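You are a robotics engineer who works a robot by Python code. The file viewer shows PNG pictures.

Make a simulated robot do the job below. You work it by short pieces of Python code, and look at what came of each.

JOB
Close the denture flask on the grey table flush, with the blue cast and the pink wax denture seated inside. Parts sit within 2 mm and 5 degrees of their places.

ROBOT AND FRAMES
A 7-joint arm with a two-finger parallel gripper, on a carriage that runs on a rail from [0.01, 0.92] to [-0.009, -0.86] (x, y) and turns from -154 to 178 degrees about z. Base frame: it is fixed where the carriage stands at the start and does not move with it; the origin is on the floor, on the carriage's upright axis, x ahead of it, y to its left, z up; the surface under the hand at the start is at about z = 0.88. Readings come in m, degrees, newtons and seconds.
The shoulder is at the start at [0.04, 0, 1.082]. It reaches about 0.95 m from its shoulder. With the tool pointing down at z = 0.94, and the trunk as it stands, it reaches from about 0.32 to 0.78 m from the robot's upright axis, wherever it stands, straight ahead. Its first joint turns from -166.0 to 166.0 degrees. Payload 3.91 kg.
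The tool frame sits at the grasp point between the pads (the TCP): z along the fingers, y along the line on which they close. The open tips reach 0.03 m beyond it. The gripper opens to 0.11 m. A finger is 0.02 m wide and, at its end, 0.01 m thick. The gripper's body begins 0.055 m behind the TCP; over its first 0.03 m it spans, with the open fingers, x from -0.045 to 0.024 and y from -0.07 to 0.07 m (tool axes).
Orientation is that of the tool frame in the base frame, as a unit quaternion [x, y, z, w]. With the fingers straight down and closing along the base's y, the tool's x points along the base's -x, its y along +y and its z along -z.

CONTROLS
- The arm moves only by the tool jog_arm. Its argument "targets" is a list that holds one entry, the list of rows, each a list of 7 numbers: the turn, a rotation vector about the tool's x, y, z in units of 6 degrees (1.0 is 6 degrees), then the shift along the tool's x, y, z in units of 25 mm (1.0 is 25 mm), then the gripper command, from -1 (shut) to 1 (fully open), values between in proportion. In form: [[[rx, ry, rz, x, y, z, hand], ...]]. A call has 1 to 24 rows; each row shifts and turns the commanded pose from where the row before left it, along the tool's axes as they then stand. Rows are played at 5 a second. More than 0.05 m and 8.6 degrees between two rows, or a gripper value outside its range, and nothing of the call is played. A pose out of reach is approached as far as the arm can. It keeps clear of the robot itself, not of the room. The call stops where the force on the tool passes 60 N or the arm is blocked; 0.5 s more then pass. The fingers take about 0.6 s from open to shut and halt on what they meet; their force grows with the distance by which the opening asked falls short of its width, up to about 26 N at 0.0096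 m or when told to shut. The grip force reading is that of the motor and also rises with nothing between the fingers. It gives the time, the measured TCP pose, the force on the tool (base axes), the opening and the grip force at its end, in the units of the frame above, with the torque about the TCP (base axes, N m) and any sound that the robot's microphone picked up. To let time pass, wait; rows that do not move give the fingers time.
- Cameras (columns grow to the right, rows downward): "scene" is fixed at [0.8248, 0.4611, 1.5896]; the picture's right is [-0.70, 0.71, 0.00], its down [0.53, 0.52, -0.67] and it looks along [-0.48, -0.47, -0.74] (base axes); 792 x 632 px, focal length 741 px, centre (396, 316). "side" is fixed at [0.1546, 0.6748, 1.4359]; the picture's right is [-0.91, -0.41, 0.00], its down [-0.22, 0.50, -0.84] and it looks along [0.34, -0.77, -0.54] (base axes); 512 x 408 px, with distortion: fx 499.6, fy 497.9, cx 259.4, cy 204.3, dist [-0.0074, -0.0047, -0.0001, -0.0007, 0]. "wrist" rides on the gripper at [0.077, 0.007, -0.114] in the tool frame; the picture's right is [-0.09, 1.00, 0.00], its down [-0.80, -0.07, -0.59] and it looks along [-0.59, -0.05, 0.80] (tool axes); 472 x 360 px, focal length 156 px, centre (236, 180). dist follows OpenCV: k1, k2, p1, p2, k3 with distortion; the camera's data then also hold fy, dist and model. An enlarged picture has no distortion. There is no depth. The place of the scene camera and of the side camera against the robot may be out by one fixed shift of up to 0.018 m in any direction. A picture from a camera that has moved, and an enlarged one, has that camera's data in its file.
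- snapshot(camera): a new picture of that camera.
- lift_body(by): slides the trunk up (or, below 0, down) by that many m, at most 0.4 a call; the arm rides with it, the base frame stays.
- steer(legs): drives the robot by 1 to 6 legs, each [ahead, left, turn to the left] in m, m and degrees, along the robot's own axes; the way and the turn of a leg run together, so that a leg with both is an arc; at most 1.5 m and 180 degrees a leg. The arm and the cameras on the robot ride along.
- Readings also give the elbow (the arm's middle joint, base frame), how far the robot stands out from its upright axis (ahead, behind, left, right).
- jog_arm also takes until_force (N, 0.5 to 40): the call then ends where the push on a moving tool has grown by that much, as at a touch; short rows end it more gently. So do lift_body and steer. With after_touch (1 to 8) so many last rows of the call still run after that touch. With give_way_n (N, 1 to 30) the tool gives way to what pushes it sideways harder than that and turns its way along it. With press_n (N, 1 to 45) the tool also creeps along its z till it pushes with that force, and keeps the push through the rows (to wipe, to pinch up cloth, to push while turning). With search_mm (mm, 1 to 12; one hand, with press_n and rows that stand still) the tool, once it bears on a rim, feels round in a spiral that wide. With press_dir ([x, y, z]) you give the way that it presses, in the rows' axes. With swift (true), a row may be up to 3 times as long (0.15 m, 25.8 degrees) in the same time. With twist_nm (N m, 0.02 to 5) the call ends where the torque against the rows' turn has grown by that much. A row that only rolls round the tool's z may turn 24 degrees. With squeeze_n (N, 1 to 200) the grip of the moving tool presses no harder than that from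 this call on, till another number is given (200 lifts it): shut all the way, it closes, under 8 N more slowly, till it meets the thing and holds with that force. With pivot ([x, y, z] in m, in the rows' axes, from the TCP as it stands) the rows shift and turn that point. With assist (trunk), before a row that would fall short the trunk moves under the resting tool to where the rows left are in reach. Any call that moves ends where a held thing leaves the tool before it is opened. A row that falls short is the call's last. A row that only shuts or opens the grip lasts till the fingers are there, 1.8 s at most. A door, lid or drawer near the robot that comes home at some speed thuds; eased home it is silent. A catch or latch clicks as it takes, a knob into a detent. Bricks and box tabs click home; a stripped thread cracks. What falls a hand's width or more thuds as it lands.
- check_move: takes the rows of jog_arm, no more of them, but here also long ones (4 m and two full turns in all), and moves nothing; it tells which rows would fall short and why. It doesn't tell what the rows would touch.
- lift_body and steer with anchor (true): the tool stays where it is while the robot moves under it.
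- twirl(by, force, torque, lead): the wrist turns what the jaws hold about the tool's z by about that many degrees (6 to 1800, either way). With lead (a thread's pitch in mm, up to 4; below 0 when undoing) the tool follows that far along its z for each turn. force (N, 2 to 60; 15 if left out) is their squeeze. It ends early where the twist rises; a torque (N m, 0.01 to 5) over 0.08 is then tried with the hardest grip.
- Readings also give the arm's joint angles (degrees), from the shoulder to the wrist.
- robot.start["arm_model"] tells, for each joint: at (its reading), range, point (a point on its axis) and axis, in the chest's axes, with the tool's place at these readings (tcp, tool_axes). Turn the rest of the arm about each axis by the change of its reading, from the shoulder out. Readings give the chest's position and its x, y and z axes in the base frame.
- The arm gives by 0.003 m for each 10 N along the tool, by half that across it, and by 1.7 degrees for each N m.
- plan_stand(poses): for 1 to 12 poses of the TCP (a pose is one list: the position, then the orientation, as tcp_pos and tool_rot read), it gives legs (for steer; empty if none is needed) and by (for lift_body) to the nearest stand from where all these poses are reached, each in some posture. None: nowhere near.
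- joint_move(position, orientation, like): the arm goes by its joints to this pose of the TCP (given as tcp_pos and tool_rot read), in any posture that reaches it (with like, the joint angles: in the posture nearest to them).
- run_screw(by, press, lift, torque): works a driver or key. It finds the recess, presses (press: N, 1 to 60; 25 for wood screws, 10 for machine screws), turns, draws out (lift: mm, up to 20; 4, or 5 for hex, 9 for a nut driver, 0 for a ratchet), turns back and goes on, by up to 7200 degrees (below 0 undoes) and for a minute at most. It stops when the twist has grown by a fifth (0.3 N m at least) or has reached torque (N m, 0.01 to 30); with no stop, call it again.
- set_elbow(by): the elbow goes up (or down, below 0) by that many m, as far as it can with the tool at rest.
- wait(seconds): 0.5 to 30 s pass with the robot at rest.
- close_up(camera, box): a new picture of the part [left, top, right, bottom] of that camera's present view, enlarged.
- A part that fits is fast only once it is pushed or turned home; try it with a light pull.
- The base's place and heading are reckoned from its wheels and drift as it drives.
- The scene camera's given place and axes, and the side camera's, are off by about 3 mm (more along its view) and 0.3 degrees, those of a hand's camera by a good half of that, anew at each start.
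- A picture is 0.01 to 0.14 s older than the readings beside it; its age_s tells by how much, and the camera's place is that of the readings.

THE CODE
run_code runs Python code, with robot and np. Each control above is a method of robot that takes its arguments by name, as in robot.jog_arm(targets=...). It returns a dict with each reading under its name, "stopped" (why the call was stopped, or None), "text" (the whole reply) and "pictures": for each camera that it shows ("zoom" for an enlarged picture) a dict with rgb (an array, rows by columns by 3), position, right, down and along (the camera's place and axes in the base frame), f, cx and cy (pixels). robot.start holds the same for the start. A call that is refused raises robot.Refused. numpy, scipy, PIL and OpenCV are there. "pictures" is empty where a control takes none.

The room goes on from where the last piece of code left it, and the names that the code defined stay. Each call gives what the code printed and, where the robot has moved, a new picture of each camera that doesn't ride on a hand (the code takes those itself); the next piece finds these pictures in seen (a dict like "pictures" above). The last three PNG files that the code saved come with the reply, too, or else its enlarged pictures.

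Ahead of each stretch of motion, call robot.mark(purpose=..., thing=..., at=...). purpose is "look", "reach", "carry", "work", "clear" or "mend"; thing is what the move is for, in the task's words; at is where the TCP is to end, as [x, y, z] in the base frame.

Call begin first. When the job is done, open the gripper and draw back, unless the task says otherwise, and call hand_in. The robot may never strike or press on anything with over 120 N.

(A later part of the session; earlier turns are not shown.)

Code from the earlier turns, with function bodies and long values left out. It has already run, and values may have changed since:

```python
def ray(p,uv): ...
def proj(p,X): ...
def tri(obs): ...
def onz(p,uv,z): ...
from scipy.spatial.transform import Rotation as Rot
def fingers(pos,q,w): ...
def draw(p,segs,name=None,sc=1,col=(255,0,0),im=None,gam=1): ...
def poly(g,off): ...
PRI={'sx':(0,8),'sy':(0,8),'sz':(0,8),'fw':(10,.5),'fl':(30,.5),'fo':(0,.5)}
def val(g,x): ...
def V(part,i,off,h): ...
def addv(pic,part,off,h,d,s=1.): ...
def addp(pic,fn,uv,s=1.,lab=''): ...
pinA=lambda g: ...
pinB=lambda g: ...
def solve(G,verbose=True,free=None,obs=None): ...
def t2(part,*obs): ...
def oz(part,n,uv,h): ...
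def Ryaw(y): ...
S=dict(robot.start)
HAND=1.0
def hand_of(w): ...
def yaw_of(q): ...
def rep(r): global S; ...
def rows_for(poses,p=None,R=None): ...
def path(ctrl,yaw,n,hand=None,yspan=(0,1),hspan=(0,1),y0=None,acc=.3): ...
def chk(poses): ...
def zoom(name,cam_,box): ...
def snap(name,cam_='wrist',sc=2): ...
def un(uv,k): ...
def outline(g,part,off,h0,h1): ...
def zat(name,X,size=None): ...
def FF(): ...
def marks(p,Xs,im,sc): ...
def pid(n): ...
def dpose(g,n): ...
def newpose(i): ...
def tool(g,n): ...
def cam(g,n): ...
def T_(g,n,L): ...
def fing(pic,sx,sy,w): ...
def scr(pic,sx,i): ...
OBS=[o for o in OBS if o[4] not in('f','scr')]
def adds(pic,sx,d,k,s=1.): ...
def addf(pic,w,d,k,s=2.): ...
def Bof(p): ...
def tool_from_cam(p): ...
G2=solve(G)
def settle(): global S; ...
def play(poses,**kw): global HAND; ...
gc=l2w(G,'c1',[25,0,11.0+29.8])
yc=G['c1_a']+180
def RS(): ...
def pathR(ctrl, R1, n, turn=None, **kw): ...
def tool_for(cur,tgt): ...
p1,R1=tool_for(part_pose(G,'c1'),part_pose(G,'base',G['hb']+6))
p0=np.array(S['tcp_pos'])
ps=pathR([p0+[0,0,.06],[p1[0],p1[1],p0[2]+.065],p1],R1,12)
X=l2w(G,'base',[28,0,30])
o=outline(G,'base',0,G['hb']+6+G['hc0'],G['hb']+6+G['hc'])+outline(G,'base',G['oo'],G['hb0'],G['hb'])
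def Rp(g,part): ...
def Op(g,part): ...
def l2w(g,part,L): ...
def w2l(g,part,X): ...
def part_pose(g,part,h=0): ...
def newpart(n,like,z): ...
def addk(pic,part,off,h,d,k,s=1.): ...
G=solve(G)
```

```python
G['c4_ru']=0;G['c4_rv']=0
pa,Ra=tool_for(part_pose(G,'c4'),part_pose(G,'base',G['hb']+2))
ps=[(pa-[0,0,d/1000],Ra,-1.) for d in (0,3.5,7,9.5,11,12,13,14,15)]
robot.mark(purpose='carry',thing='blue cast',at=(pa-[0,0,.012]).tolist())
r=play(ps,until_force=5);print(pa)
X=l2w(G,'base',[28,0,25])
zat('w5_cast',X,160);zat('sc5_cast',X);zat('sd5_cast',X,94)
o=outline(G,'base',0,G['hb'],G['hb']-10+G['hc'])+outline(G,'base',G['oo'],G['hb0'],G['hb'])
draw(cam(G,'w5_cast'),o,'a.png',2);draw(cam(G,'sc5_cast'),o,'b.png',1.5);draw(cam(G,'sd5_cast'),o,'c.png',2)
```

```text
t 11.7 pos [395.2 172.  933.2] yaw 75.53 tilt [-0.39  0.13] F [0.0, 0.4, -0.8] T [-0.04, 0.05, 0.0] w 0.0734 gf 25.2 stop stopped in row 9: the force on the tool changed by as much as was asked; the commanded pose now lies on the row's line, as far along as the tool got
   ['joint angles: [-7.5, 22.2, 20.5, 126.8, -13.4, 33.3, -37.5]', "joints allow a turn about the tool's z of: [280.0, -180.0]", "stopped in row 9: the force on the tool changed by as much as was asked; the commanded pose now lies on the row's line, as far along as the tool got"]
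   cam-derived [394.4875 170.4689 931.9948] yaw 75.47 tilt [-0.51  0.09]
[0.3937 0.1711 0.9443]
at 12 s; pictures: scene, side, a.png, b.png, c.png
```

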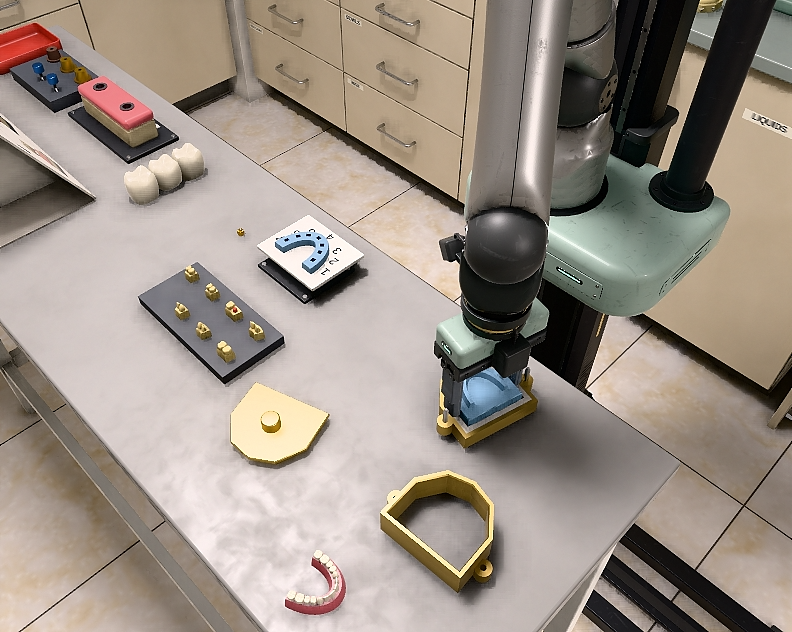

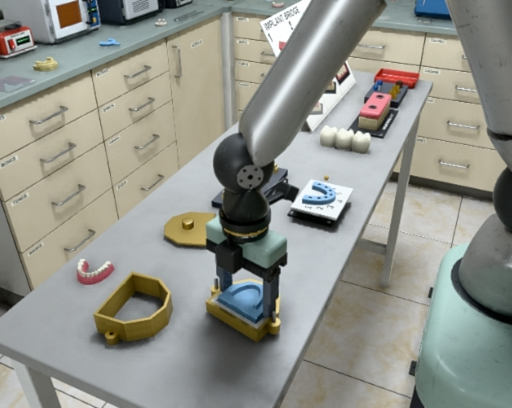

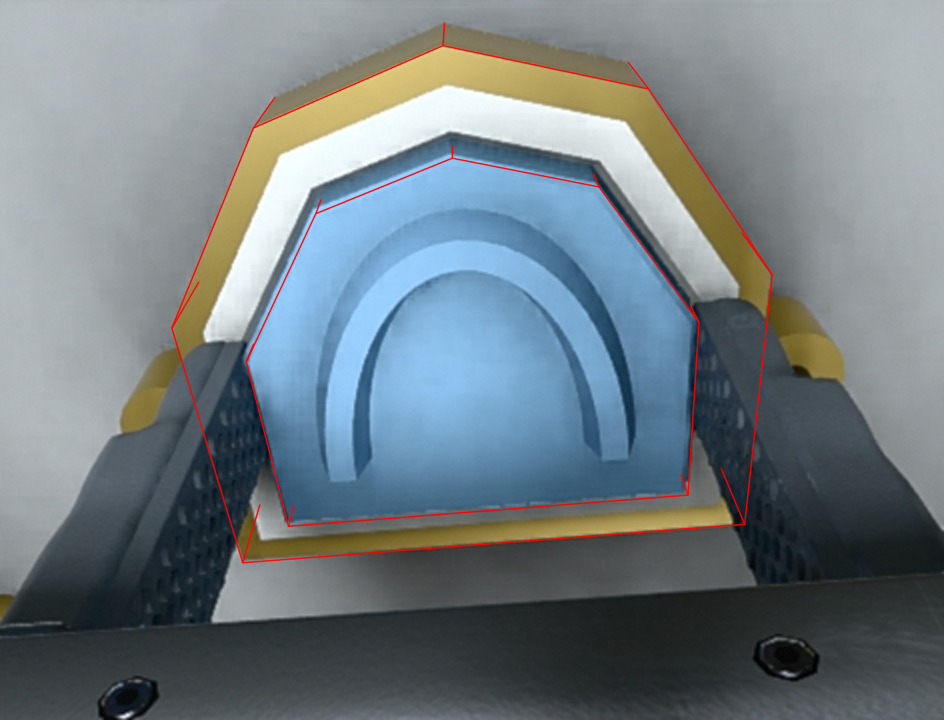

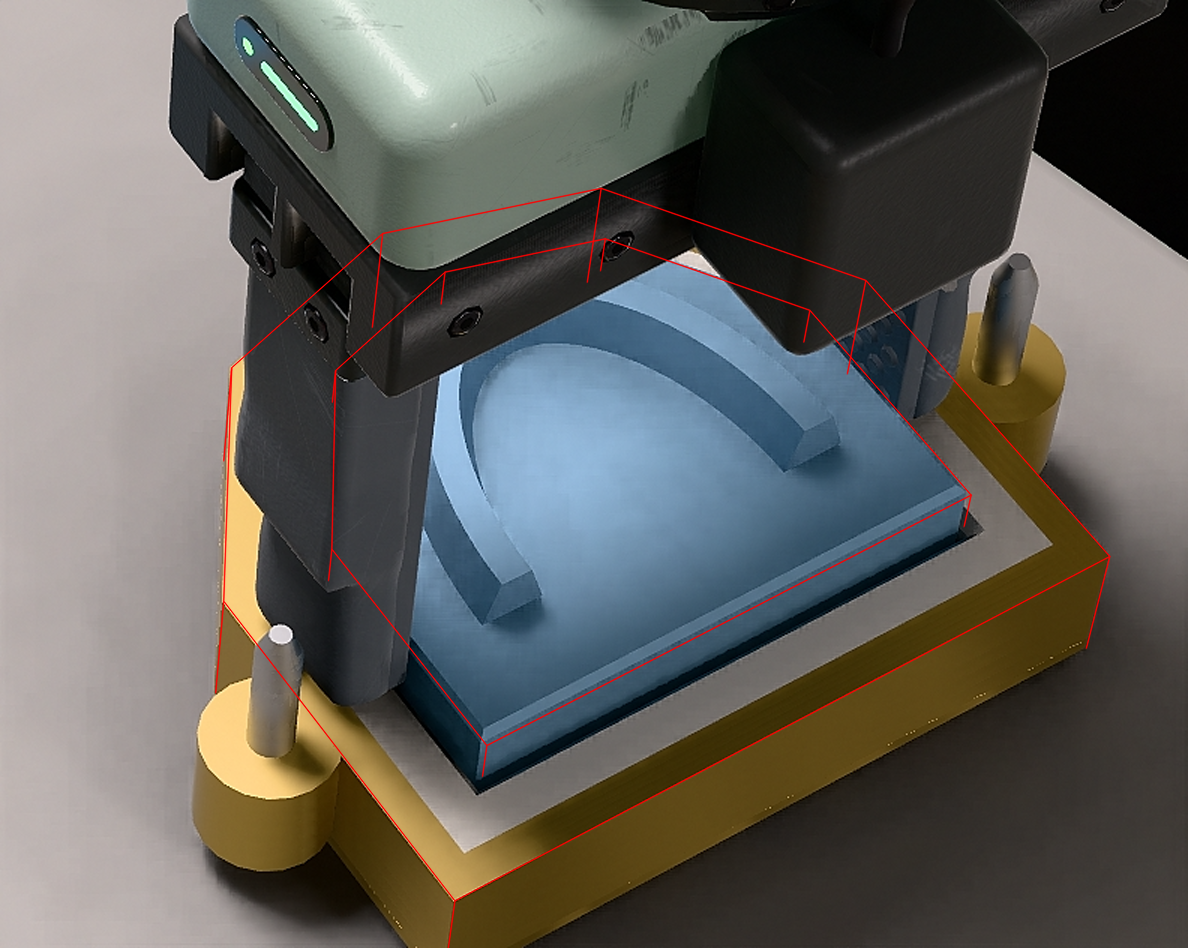

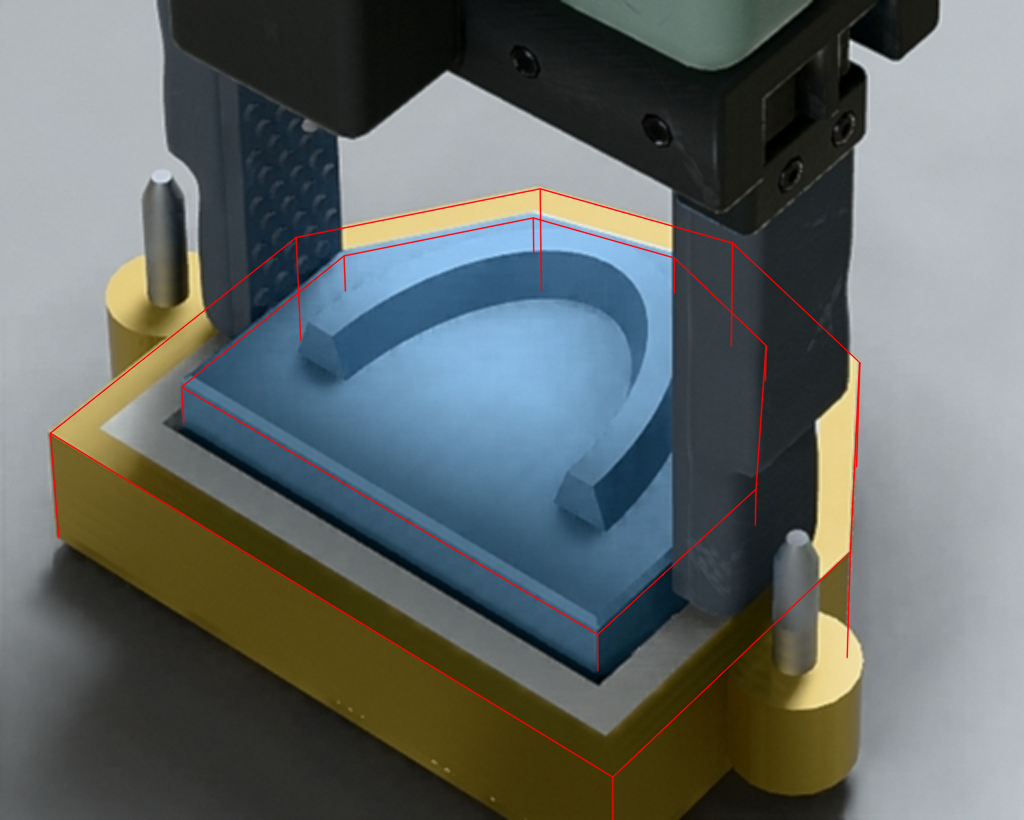

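```python
def arch(t,off,h,u0=13,b=37.8,a=23):
    t=np.radians(np.asarray(t,float));n=np.stack([a*np.cos(t),b*np.sin(t)],-1);n/=np.linalg.norm(n,axis=-1,keepdims=True)
    c=np.stack([u0+b*np.cos(t),a*np.sin(t)],-1)+off*n
    return np.concatenate([c,np.full(c.shape[:-1]+(1,),h)],-1)
G.update(d_x=680,d_y=165,d_a=104,dwb=6.5,dwt=4.5,dh=12,dT=89)
DOBS=[]
def dcorner(part,side,io,top): return lambda g:l2w(g,part,arch(side*g['dT'],io*(g['dwt'] if top else g['dwb']),g['dh'] if top else 0))
def dcurve(pic,part,uv,io,top):
    def fn(g):
        X=l2w(g,part,arch(np.linspace(-89,89,180),io*(g['dwt'] if top else g['dwb']),g['dh'] if top else 0))
        U=proj(cam(g,pic),X);A=U[:-1];E=np.diff(U,axis=0);s=np.clip(((np.array(uv)+.5-A)*E).sum(1)/(E*E).sum(1),0,1)
        i=np.argmin(np.linalg.norm(A+s[:,None]*E-(np.array(uv)+.5),axis=1));return X[i]+s[i]*(X[i+1]-X[i])
    return fn
def dadd(L,pic,part,corners={},curves={},k=1):
    for key,uv in corners.items(): L.append((pic,dcorner(part,*key),un(uv,k)+.5,1.,str(key)))
    for key,uvs in curves.items():
        for uv in uvs: L.append((pic,dcurve(pic,part,un(uv,k),*key),un(uv,k)+.5,1.,str(key)+str(uv)))
dadd(DOBS,'sc_dent','d',{(1,-1,0):(368,237),(1,-1,1):(373,191),(-1,1,1):(213,437),(-1,1,0):(208,483)},{(1,0):[(300,523),(385,535),(480,517),(545,464),(576,370)],(1,1):[(370,484),(450,475),(520,431),(550,350)],(-1,1):[(493,345),(470,400)],(-1,0):[(430,281),(470,345)]})
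dadd(DOBS,'sd_dent','d',{(1,1,0):(373,191),(1,1,1):(355,159),(-1,-1,0):(221,176),(-1,-1,1):(201,143)},{(1,0):[(215,288),(280,271),(330,237.5),(167.5,273.5)],(1,1):[(215,248),(280,228)]})
dadd(DOBS,'w0_dent','d',{(1,1,0):(172,149),(1,-1,0):(167.3,172.3),(1,-1,1):(184.2,181.7),(-1,-1,0):(159.2,215.7),(-1,1,0):(156.2,235.3),(-1,1,1):(172.3,245.7)})
G=solve(G,free=['d_x','d_y','d_a','dwb','dwt','dh','dT'],obs=DOBS)
def dsegs(g,part,z=0):
    s=[]
    for off,h in((g['dwb'],0),(-g['dwb'],0),(g['dwt'],g['dh']),(-g['dwt'],g['dh'])):
        X=l2w(g,part,arch(np.linspace(-g['dT'],g['dT'],40),off,h+z));s+=list(zip(X[:-1],X[1:]))
    return s
X=l2w(G,'d',[30,0,8]);zat('sc5_dent',X);zat('sd5_dent',X)
print('molars',t2('d',('sc_dent',(409,170)),('sd_dent',(332,154))),t2('d',('sc_dent',(250,413)),('sd_dent',(180,139))),t2('d',('sc_dent',(448,200)),('sd_dent',(316,173))),t2('d',('sc_dent',(493,398)),('sd_dent',(190,214))))
draw(cam(G,'w0_dent'),dsegs(G,'d'),'a.png',3);draw(cam(G,'sc5_dent'),dsegs(G,'d'),'b.png',1.5);draw(cam(G,'sd5_dent'),dsegs(G,'d'),'c.png',2)
```

```text
rms 0.7178658592837955
d_x=676.50±0.08; d_y=167.02±0.08; d_a=105.74±0.16; dwb=7.86±0.07; dwt=4.54±0.07; dh=11.48±0.16; dT=89.43±0.16
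sc_dent (-1, 0)(430, 281) [-2.1059  2.1126]
molars (array([17.64, 22.87, 15.98]), 0.3) (array([ 17.51, -22.59,  15.83]), 0.3) (array([25.93, 21.67, 15.85]), 0.23) (array([50.6 , -3.33, 19.03]), 0.05)
at 12 s; pictures: a.png, b.png, c.png
```

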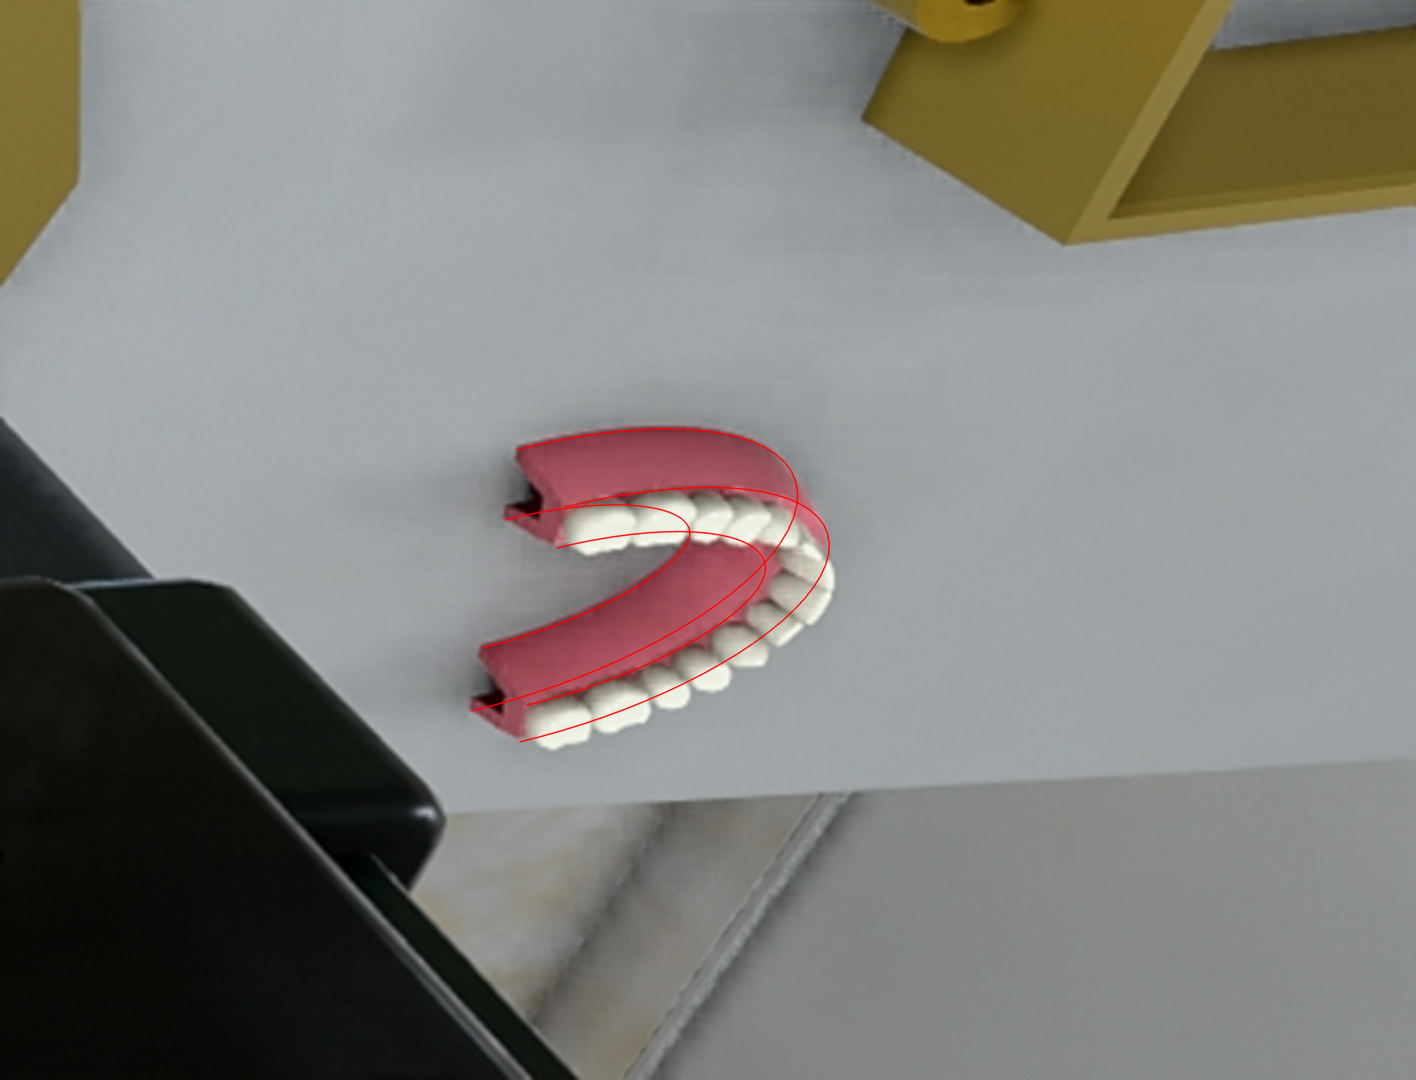

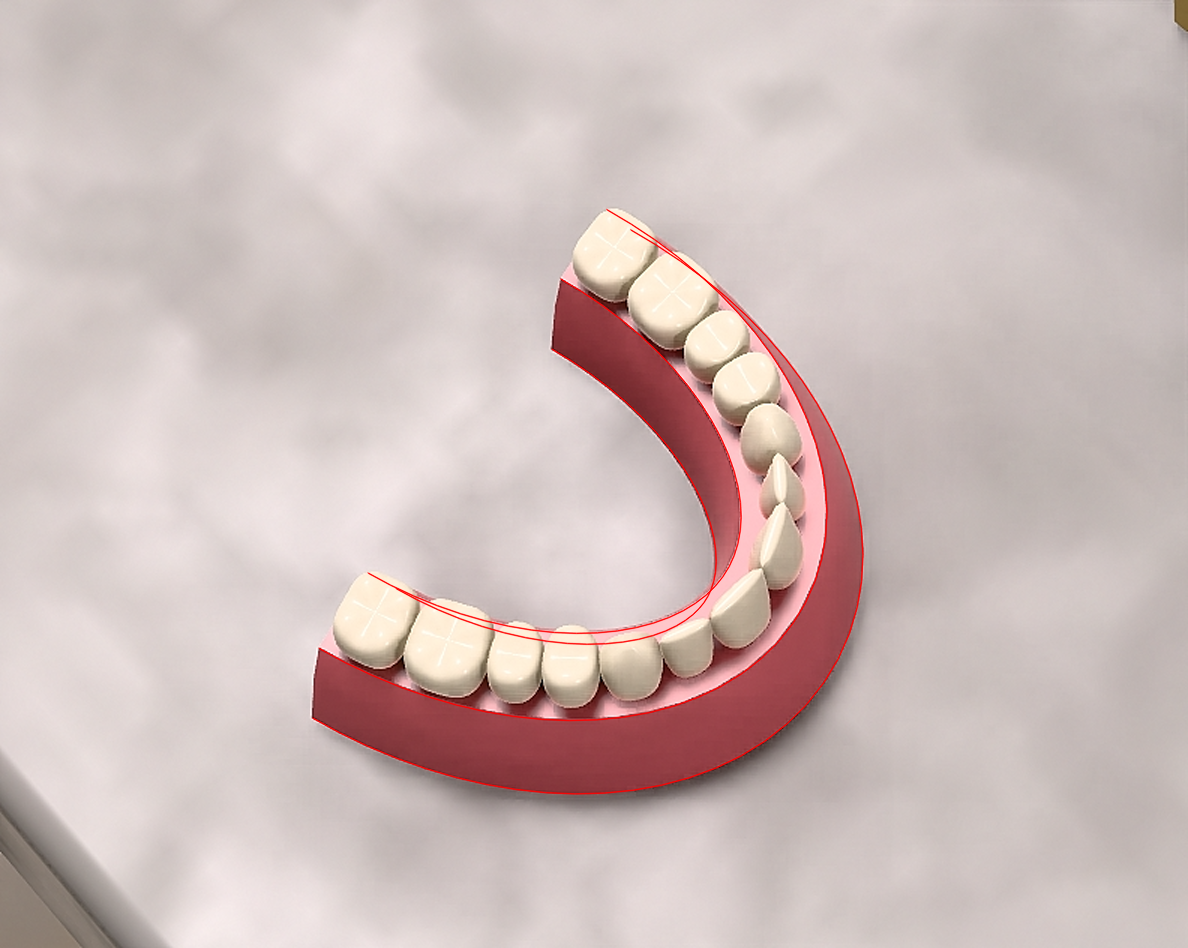

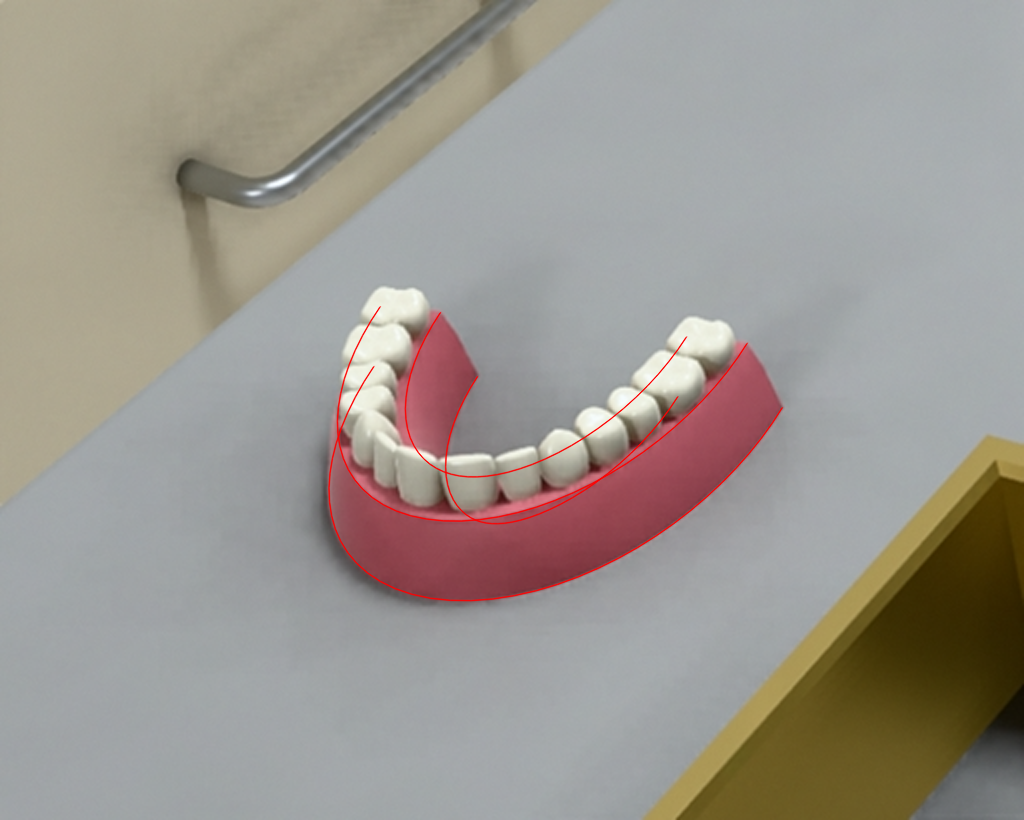

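```python
tt=np.linspace(-89,0,900);I=arch(tt,-7.55,0)[:,:2];O=arch(tt,7.55,0)[:,:2]
i1=np.argmin(abs(I[:,0]-16));i2=i1+np.argmin(abs(np.linalg.norm(I[i1:]-I[i1],axis=1)-20))
e=(I[i2]-I[i1])/20;nn=np.array([e[1],-e[0]]);m=(I[i1]+I[i2])/2;wd=((O-m)@nn).max();gl=m+nn*wd/2
dy=np.degrees(np.arctan2(nn[1],nn[0]))-90
gd=l2w(G,'d',[*gl,1.8+29.8]);yd=G['d_a']+dy;print(I[i1],I[i2],wd,gl,gd,yd)
p0=np.array(S['tcp_pos']);up=p0+[0,0,.035]
robot.mark(purpose='clear',thing='blue cast',at=up.tolist())
h=hand_of(.080);HAND=h
r=play([(p0,RS(),h)]+pathR([up],RS(),3,hand=h))
pre=gd+[0,0,.028]
ps=path([up+[.03,0,.04],pre+[-.01,0,.06],pre],yd,20,hand_of(.030),hspan=(.15,.8))
chk(ps)
robot.mark(purpose='reach',thing='pink wax denture',at=gd.tolist())
r=play(ps);print(pre,yd)
X=l2w(G,'d',[32,0,8]);zat('w6_dent',X,100);zat('sc6_dent',X);zat('sd6_dent',X)
o=dsegs(G,'d')+FF()
draw(cam(G,'w6_dent'),o,'a.png',2);draw(cam(G,'sc6_dent'),o,'b.png',1.5);draw(cam(G,'sd6_dent'),o,'c.png',2)
```

```text
[ 15.9842 -15.3682] [ 35.2709 -10.1301] 16.231659179852958 [ 27.7532 -20.5755] [0.6888 0.1993 0.9109] -59.0605018572506
t 13.2 pos [394.7 170.5 967.9] yaw 76.03 tilt [-0.46  0.22] F [-0.1, 0.0, 0.5] T [0.01, -0.04, 0.01] w 0.0804 gf 0.0 stop None
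   ['joint angles: [-5.6, 17.9, 22.6, 125.7, -10.5, 38.5, -40.5]', "joints allow a turn about the tool's z of: [280.0, -180.0]"]
   cam-derived [395.1819 170.5619 967.44  ] yaw 75.99 tilt [-0.53 -0.02]
max turn 7.6731694164404605 max step 23.571012750424
every row is in reach
t 17.6 pos [688.6 199.4 941.9] yaw -59.23 tilt [-0.04  0.16] F [-0.1, 0.0, 0.0] T [-0.01, -0.03, -0.01] w 0.0305 gf 0.0 stop None
   ['joint angles: [-20.9, 56.1, -8.2, 59.0, 7.8, 65.3, 72.3]', "joints allow a turn about the tool's z of: [110.0, -270.0]"]
   cam-derived [688.6461 199.3911 941.4301] yaw -59.38 tilt [-0.1   0.26]
[0.6888 0.1993 0.9389] -59.0605018572506
at 18 s; pictures: scene, side, a.png, b.png, c.png
```

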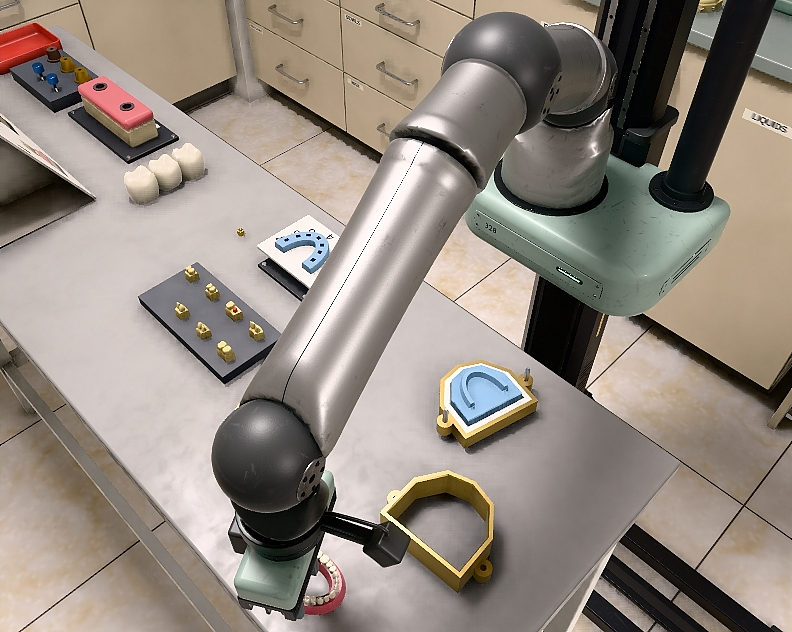

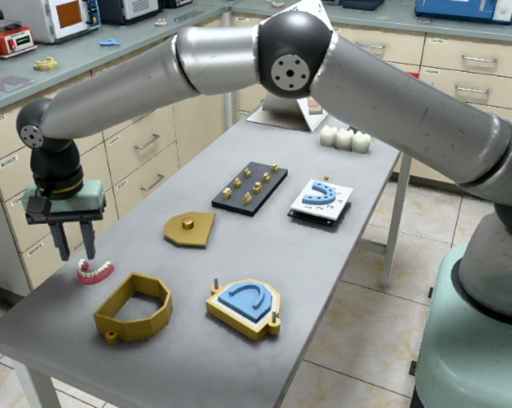

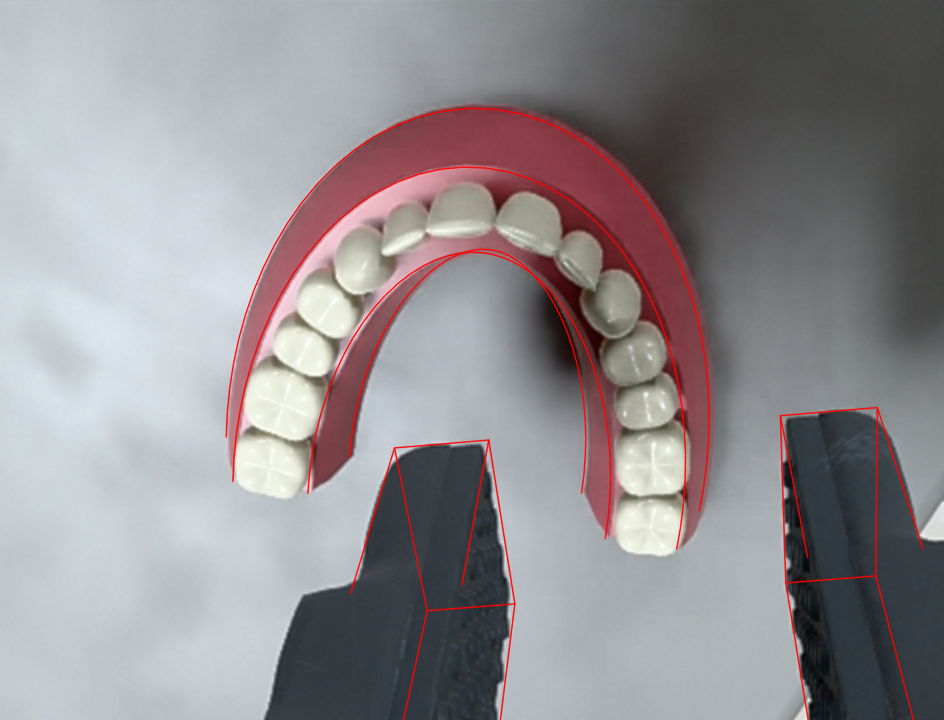

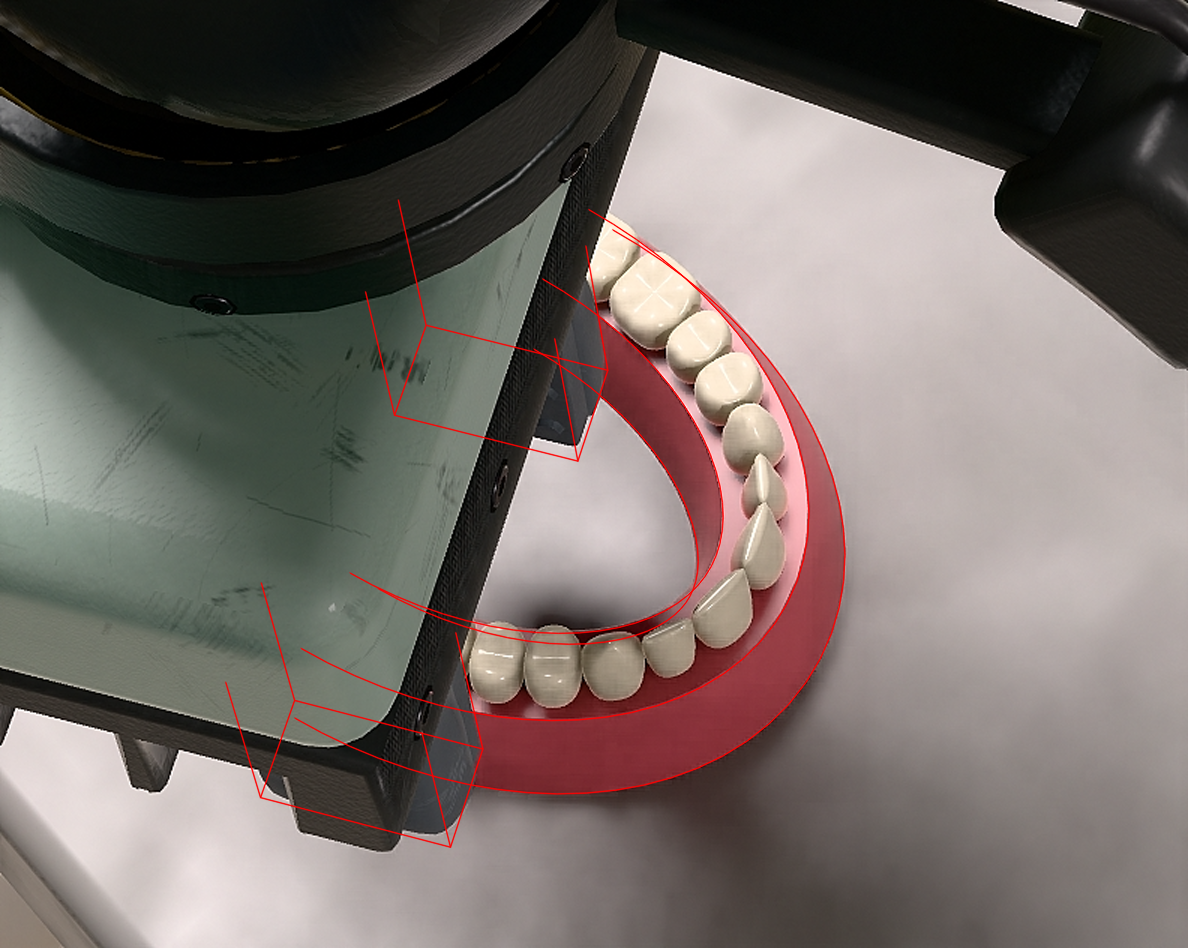

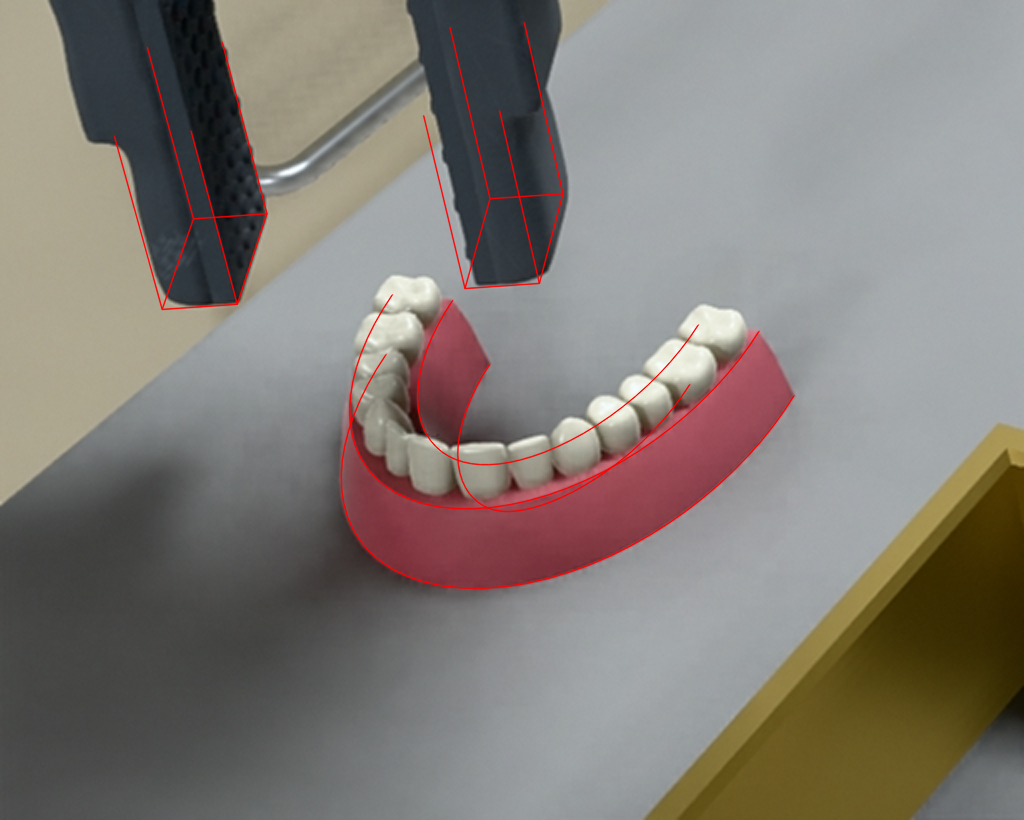

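```python
X=l2w(G,'base',[28,0,25]);zat('sc6_base',X);zat('sd6_base',X,94)
gd=l2w(G,'d',[*gl,2.0+29.8])
robot.mark(purpose='reach',thing='pink wax denture',at=gd.tolist())
ps=path([gd],yd,5);ps.append((ps[-1][0],ps[-1][1],-1.))
r=play(ps,squeeze_n=12);print(gd)
X=l2w(G,'d',[32,0,8]);zat('w7_dent',X,110);zat('sc7_dent',X);zat('sd7_dent',X)
o=dsegs(G,'d')+FF()
draw(cam(G,'w7_dent'),o,'a.png',2);draw(cam(G,'sd7_dent'),o,'c.png',2);draw(cam(G,'sc6_base'),[],'b.png',1.5)
```

```text
t 20.1 pos [688.  198.  910.6] yaw -58.82 tilt [ 0.36 -0.07] F [-0.2, 0.2, 0.1] T [-0.01, 0.02, 0.06] w 0.0161 gf 10.4 stop None
   ['joint angles: [-21.2, 58.0, -8.2, 60.6, 7.6, 61.7, 72.0]', "joints allow a turn about the tool's z of: [120.0, -270.0]"]
   cam-derived [687.3419 199.3435 910.0659] yaw -58.80 tilt [ 0.2  -0.04]
[0.6888 0.1993 0.9111]
at 20 s; pictures: scene, side, a.png, c.png, b.png
```

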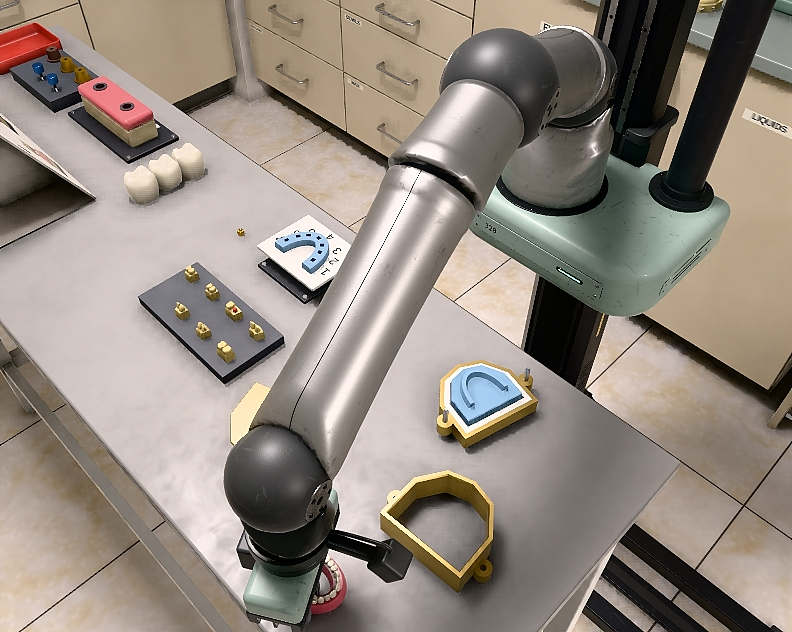

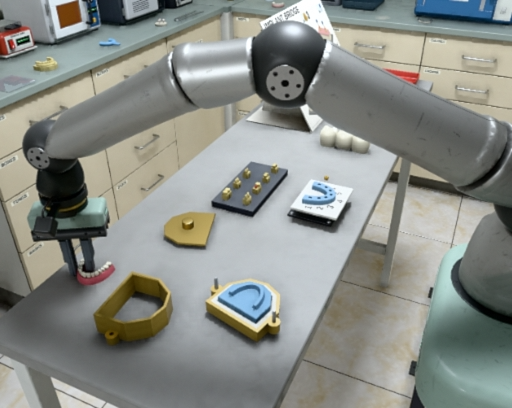

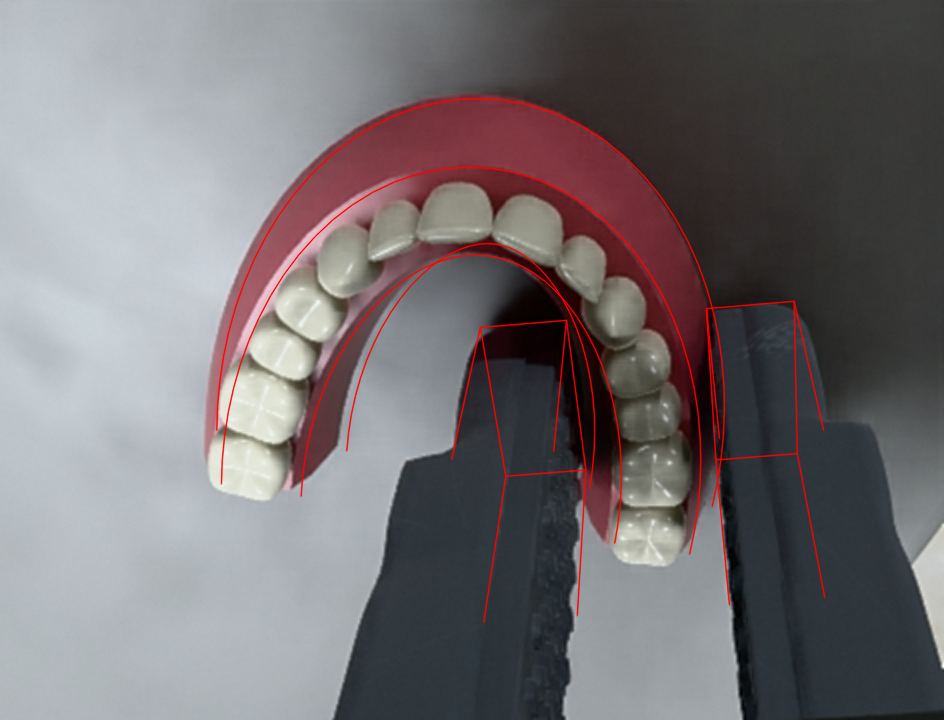

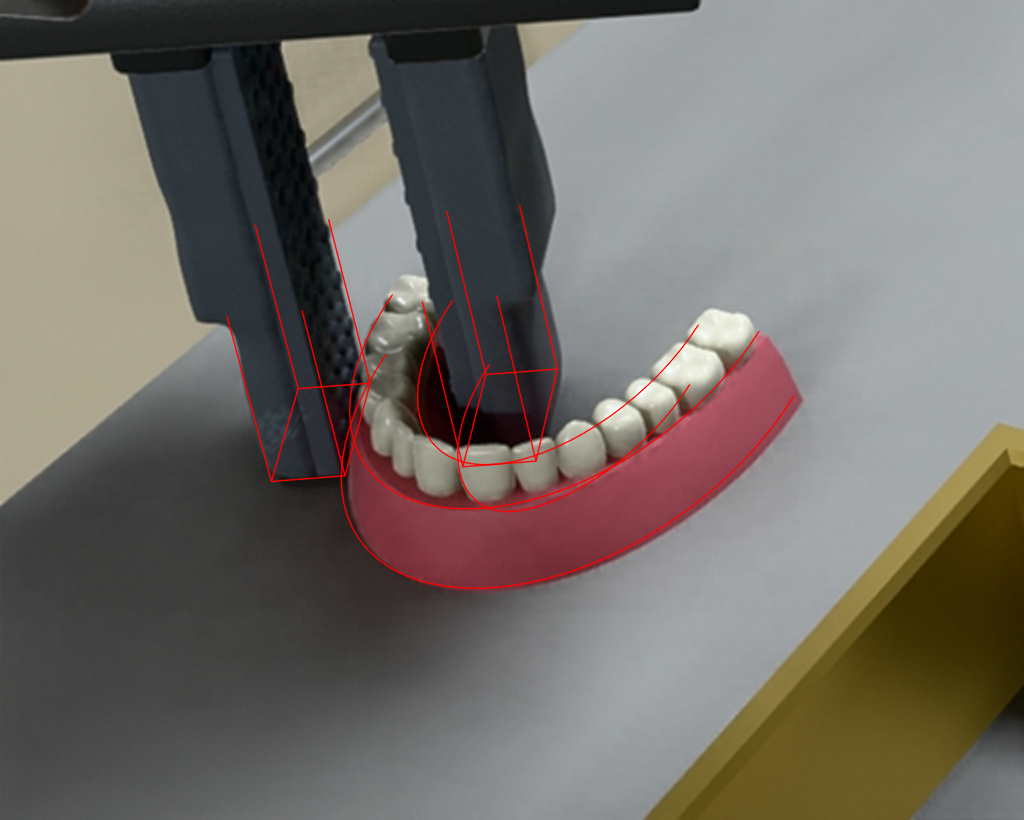

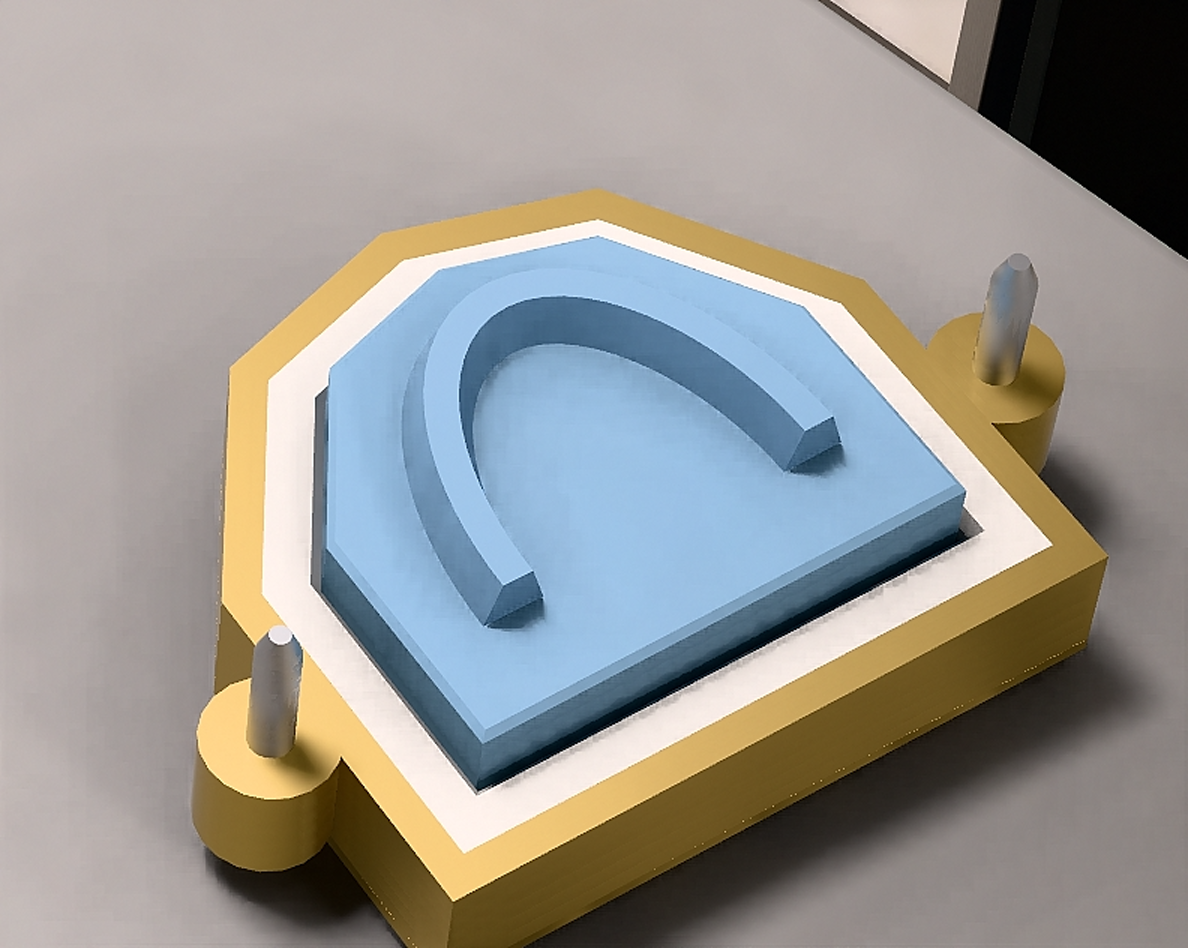

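```python
newpart('c6','base',11.7)
n0=len(OBS)
addk('sc6_base','c6',0,'hc',{0:(483,742),6:(967,492),1:(325,548)},1.5)
addk('sd5_cast','c6',0,'hc',{0:(181,384),6:(597,631)},2)
G['c6_ru']=0;G['c6_rv']=0
G=solve(G,free=['c6_x','c6_y','c6_z','c6_a'],obs=OBS[n0:])
print(w2l(G,'base',l2w(G,'c6',[27,0,0])))
newpart('d7','d',0);L=[]
dadd(L,'sd7_dent','d7',{(1,1,0):(803,399),(1,1,1):(767,334)},{(1,0):[(485,591),(620,556),(720,486),(390,562)]},2)
dadd(L,'w7_dent','d7',{(1,-1,0):(335,447)},{(1,0):[(470,95),(330,146),(245,262),(620,155),(690,262)]},2)
G=solve(G,free=['d7_x','d7_y','d7_a'],obs=L)
HT=G['hc']+1.2
p1,R1=tool_for(part_pose(G,'d7'),part_pose(G,'c6',HT+12));p0=np.array(S['tcp_pos'])
ps=pathR([p0+[0,0,.085],[p1[0],p1[1],p0[2]+.09],p1],R1,23,turn=150,yspan=(.02,.97),acc=.25)
chk(ps);print(np.array([[*(q*1000),yaw_of(R.as_quat())] for q,R,h in ps]).round(0)[::2])
robot.mark(purpose='carry',thing='pink wax denture',at=(p1-[0,0,.012]).tolist())
r=play(ps);print(p1,yaw_of(R1.as_quat()))
X=l2w(G,'c6',[30,0,28]);zat('w8_dent',X,120);zat('sc8_dent',X);zat('sd8_dent',X)
o=dsegs(G,'c6',HT+12)+outline(G,'c6',0,None,G['hc'])
draw(cam(G,'w8_dent'),o,'a.png',2);draw(cam(G,'sc8_dent'),o,'b.png',1.5);draw(cam(G,'sd8_dent'),o,'c.png',2)
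```

```text
rms 0.679260408365146
c6_x=400.44±0.14; c6_y=194.58±0.14; c6_z=11.78±0.23; c6_a=-104.38±0.16
[27.4688  0.3711 11.7824]
rms 0.6721774027582125
d7_x=675.02±0.22; d7_y=166.69±0.14; d7_a=104.72±0.47
max turn 7.847501908213439 max step 21.84923365381884
every row is in reach
[[687. 199. 912. -58.]
 [686. 199. 927. -49.]
 [673. 198. 954. -33.]
 [639. 195. 979. -18.]
 [597. 191. 992.  -2.]
 [554. 188. 997.  14.]
 [510. 184. 998.  29.]
 [467. 180. 996.  45.]
 [424. 176. 990.  61.]
 [389. 173. 977.  76.]
 [375. 172. 959.  90.]
 [374. 172. 952.  92.]]
t 25.0 pos [374.1 172.7 952.3] yaw 91.78 tilt [0.08 0.24] F [0.1, -0.5, -0.2] T [-0.03, -0.02, 0.03] w 0.016 gf 10.2 stop None
   ['joint angles: [-4.4, 18.1, 25.5, 129.9, -13.6, 34.2, -51.9]', "joints allow a turn about the tool's z of: [300.0, -170.0]"]
   cam-derived [374.6562 171.612  952.1995] yaw 91.83 tilt [0.06 0.07]
[0.3738 0.172  0.9518] 92.09279613277205
at 25 s; pictures: scene, side, a.png, b.png, c.png
```

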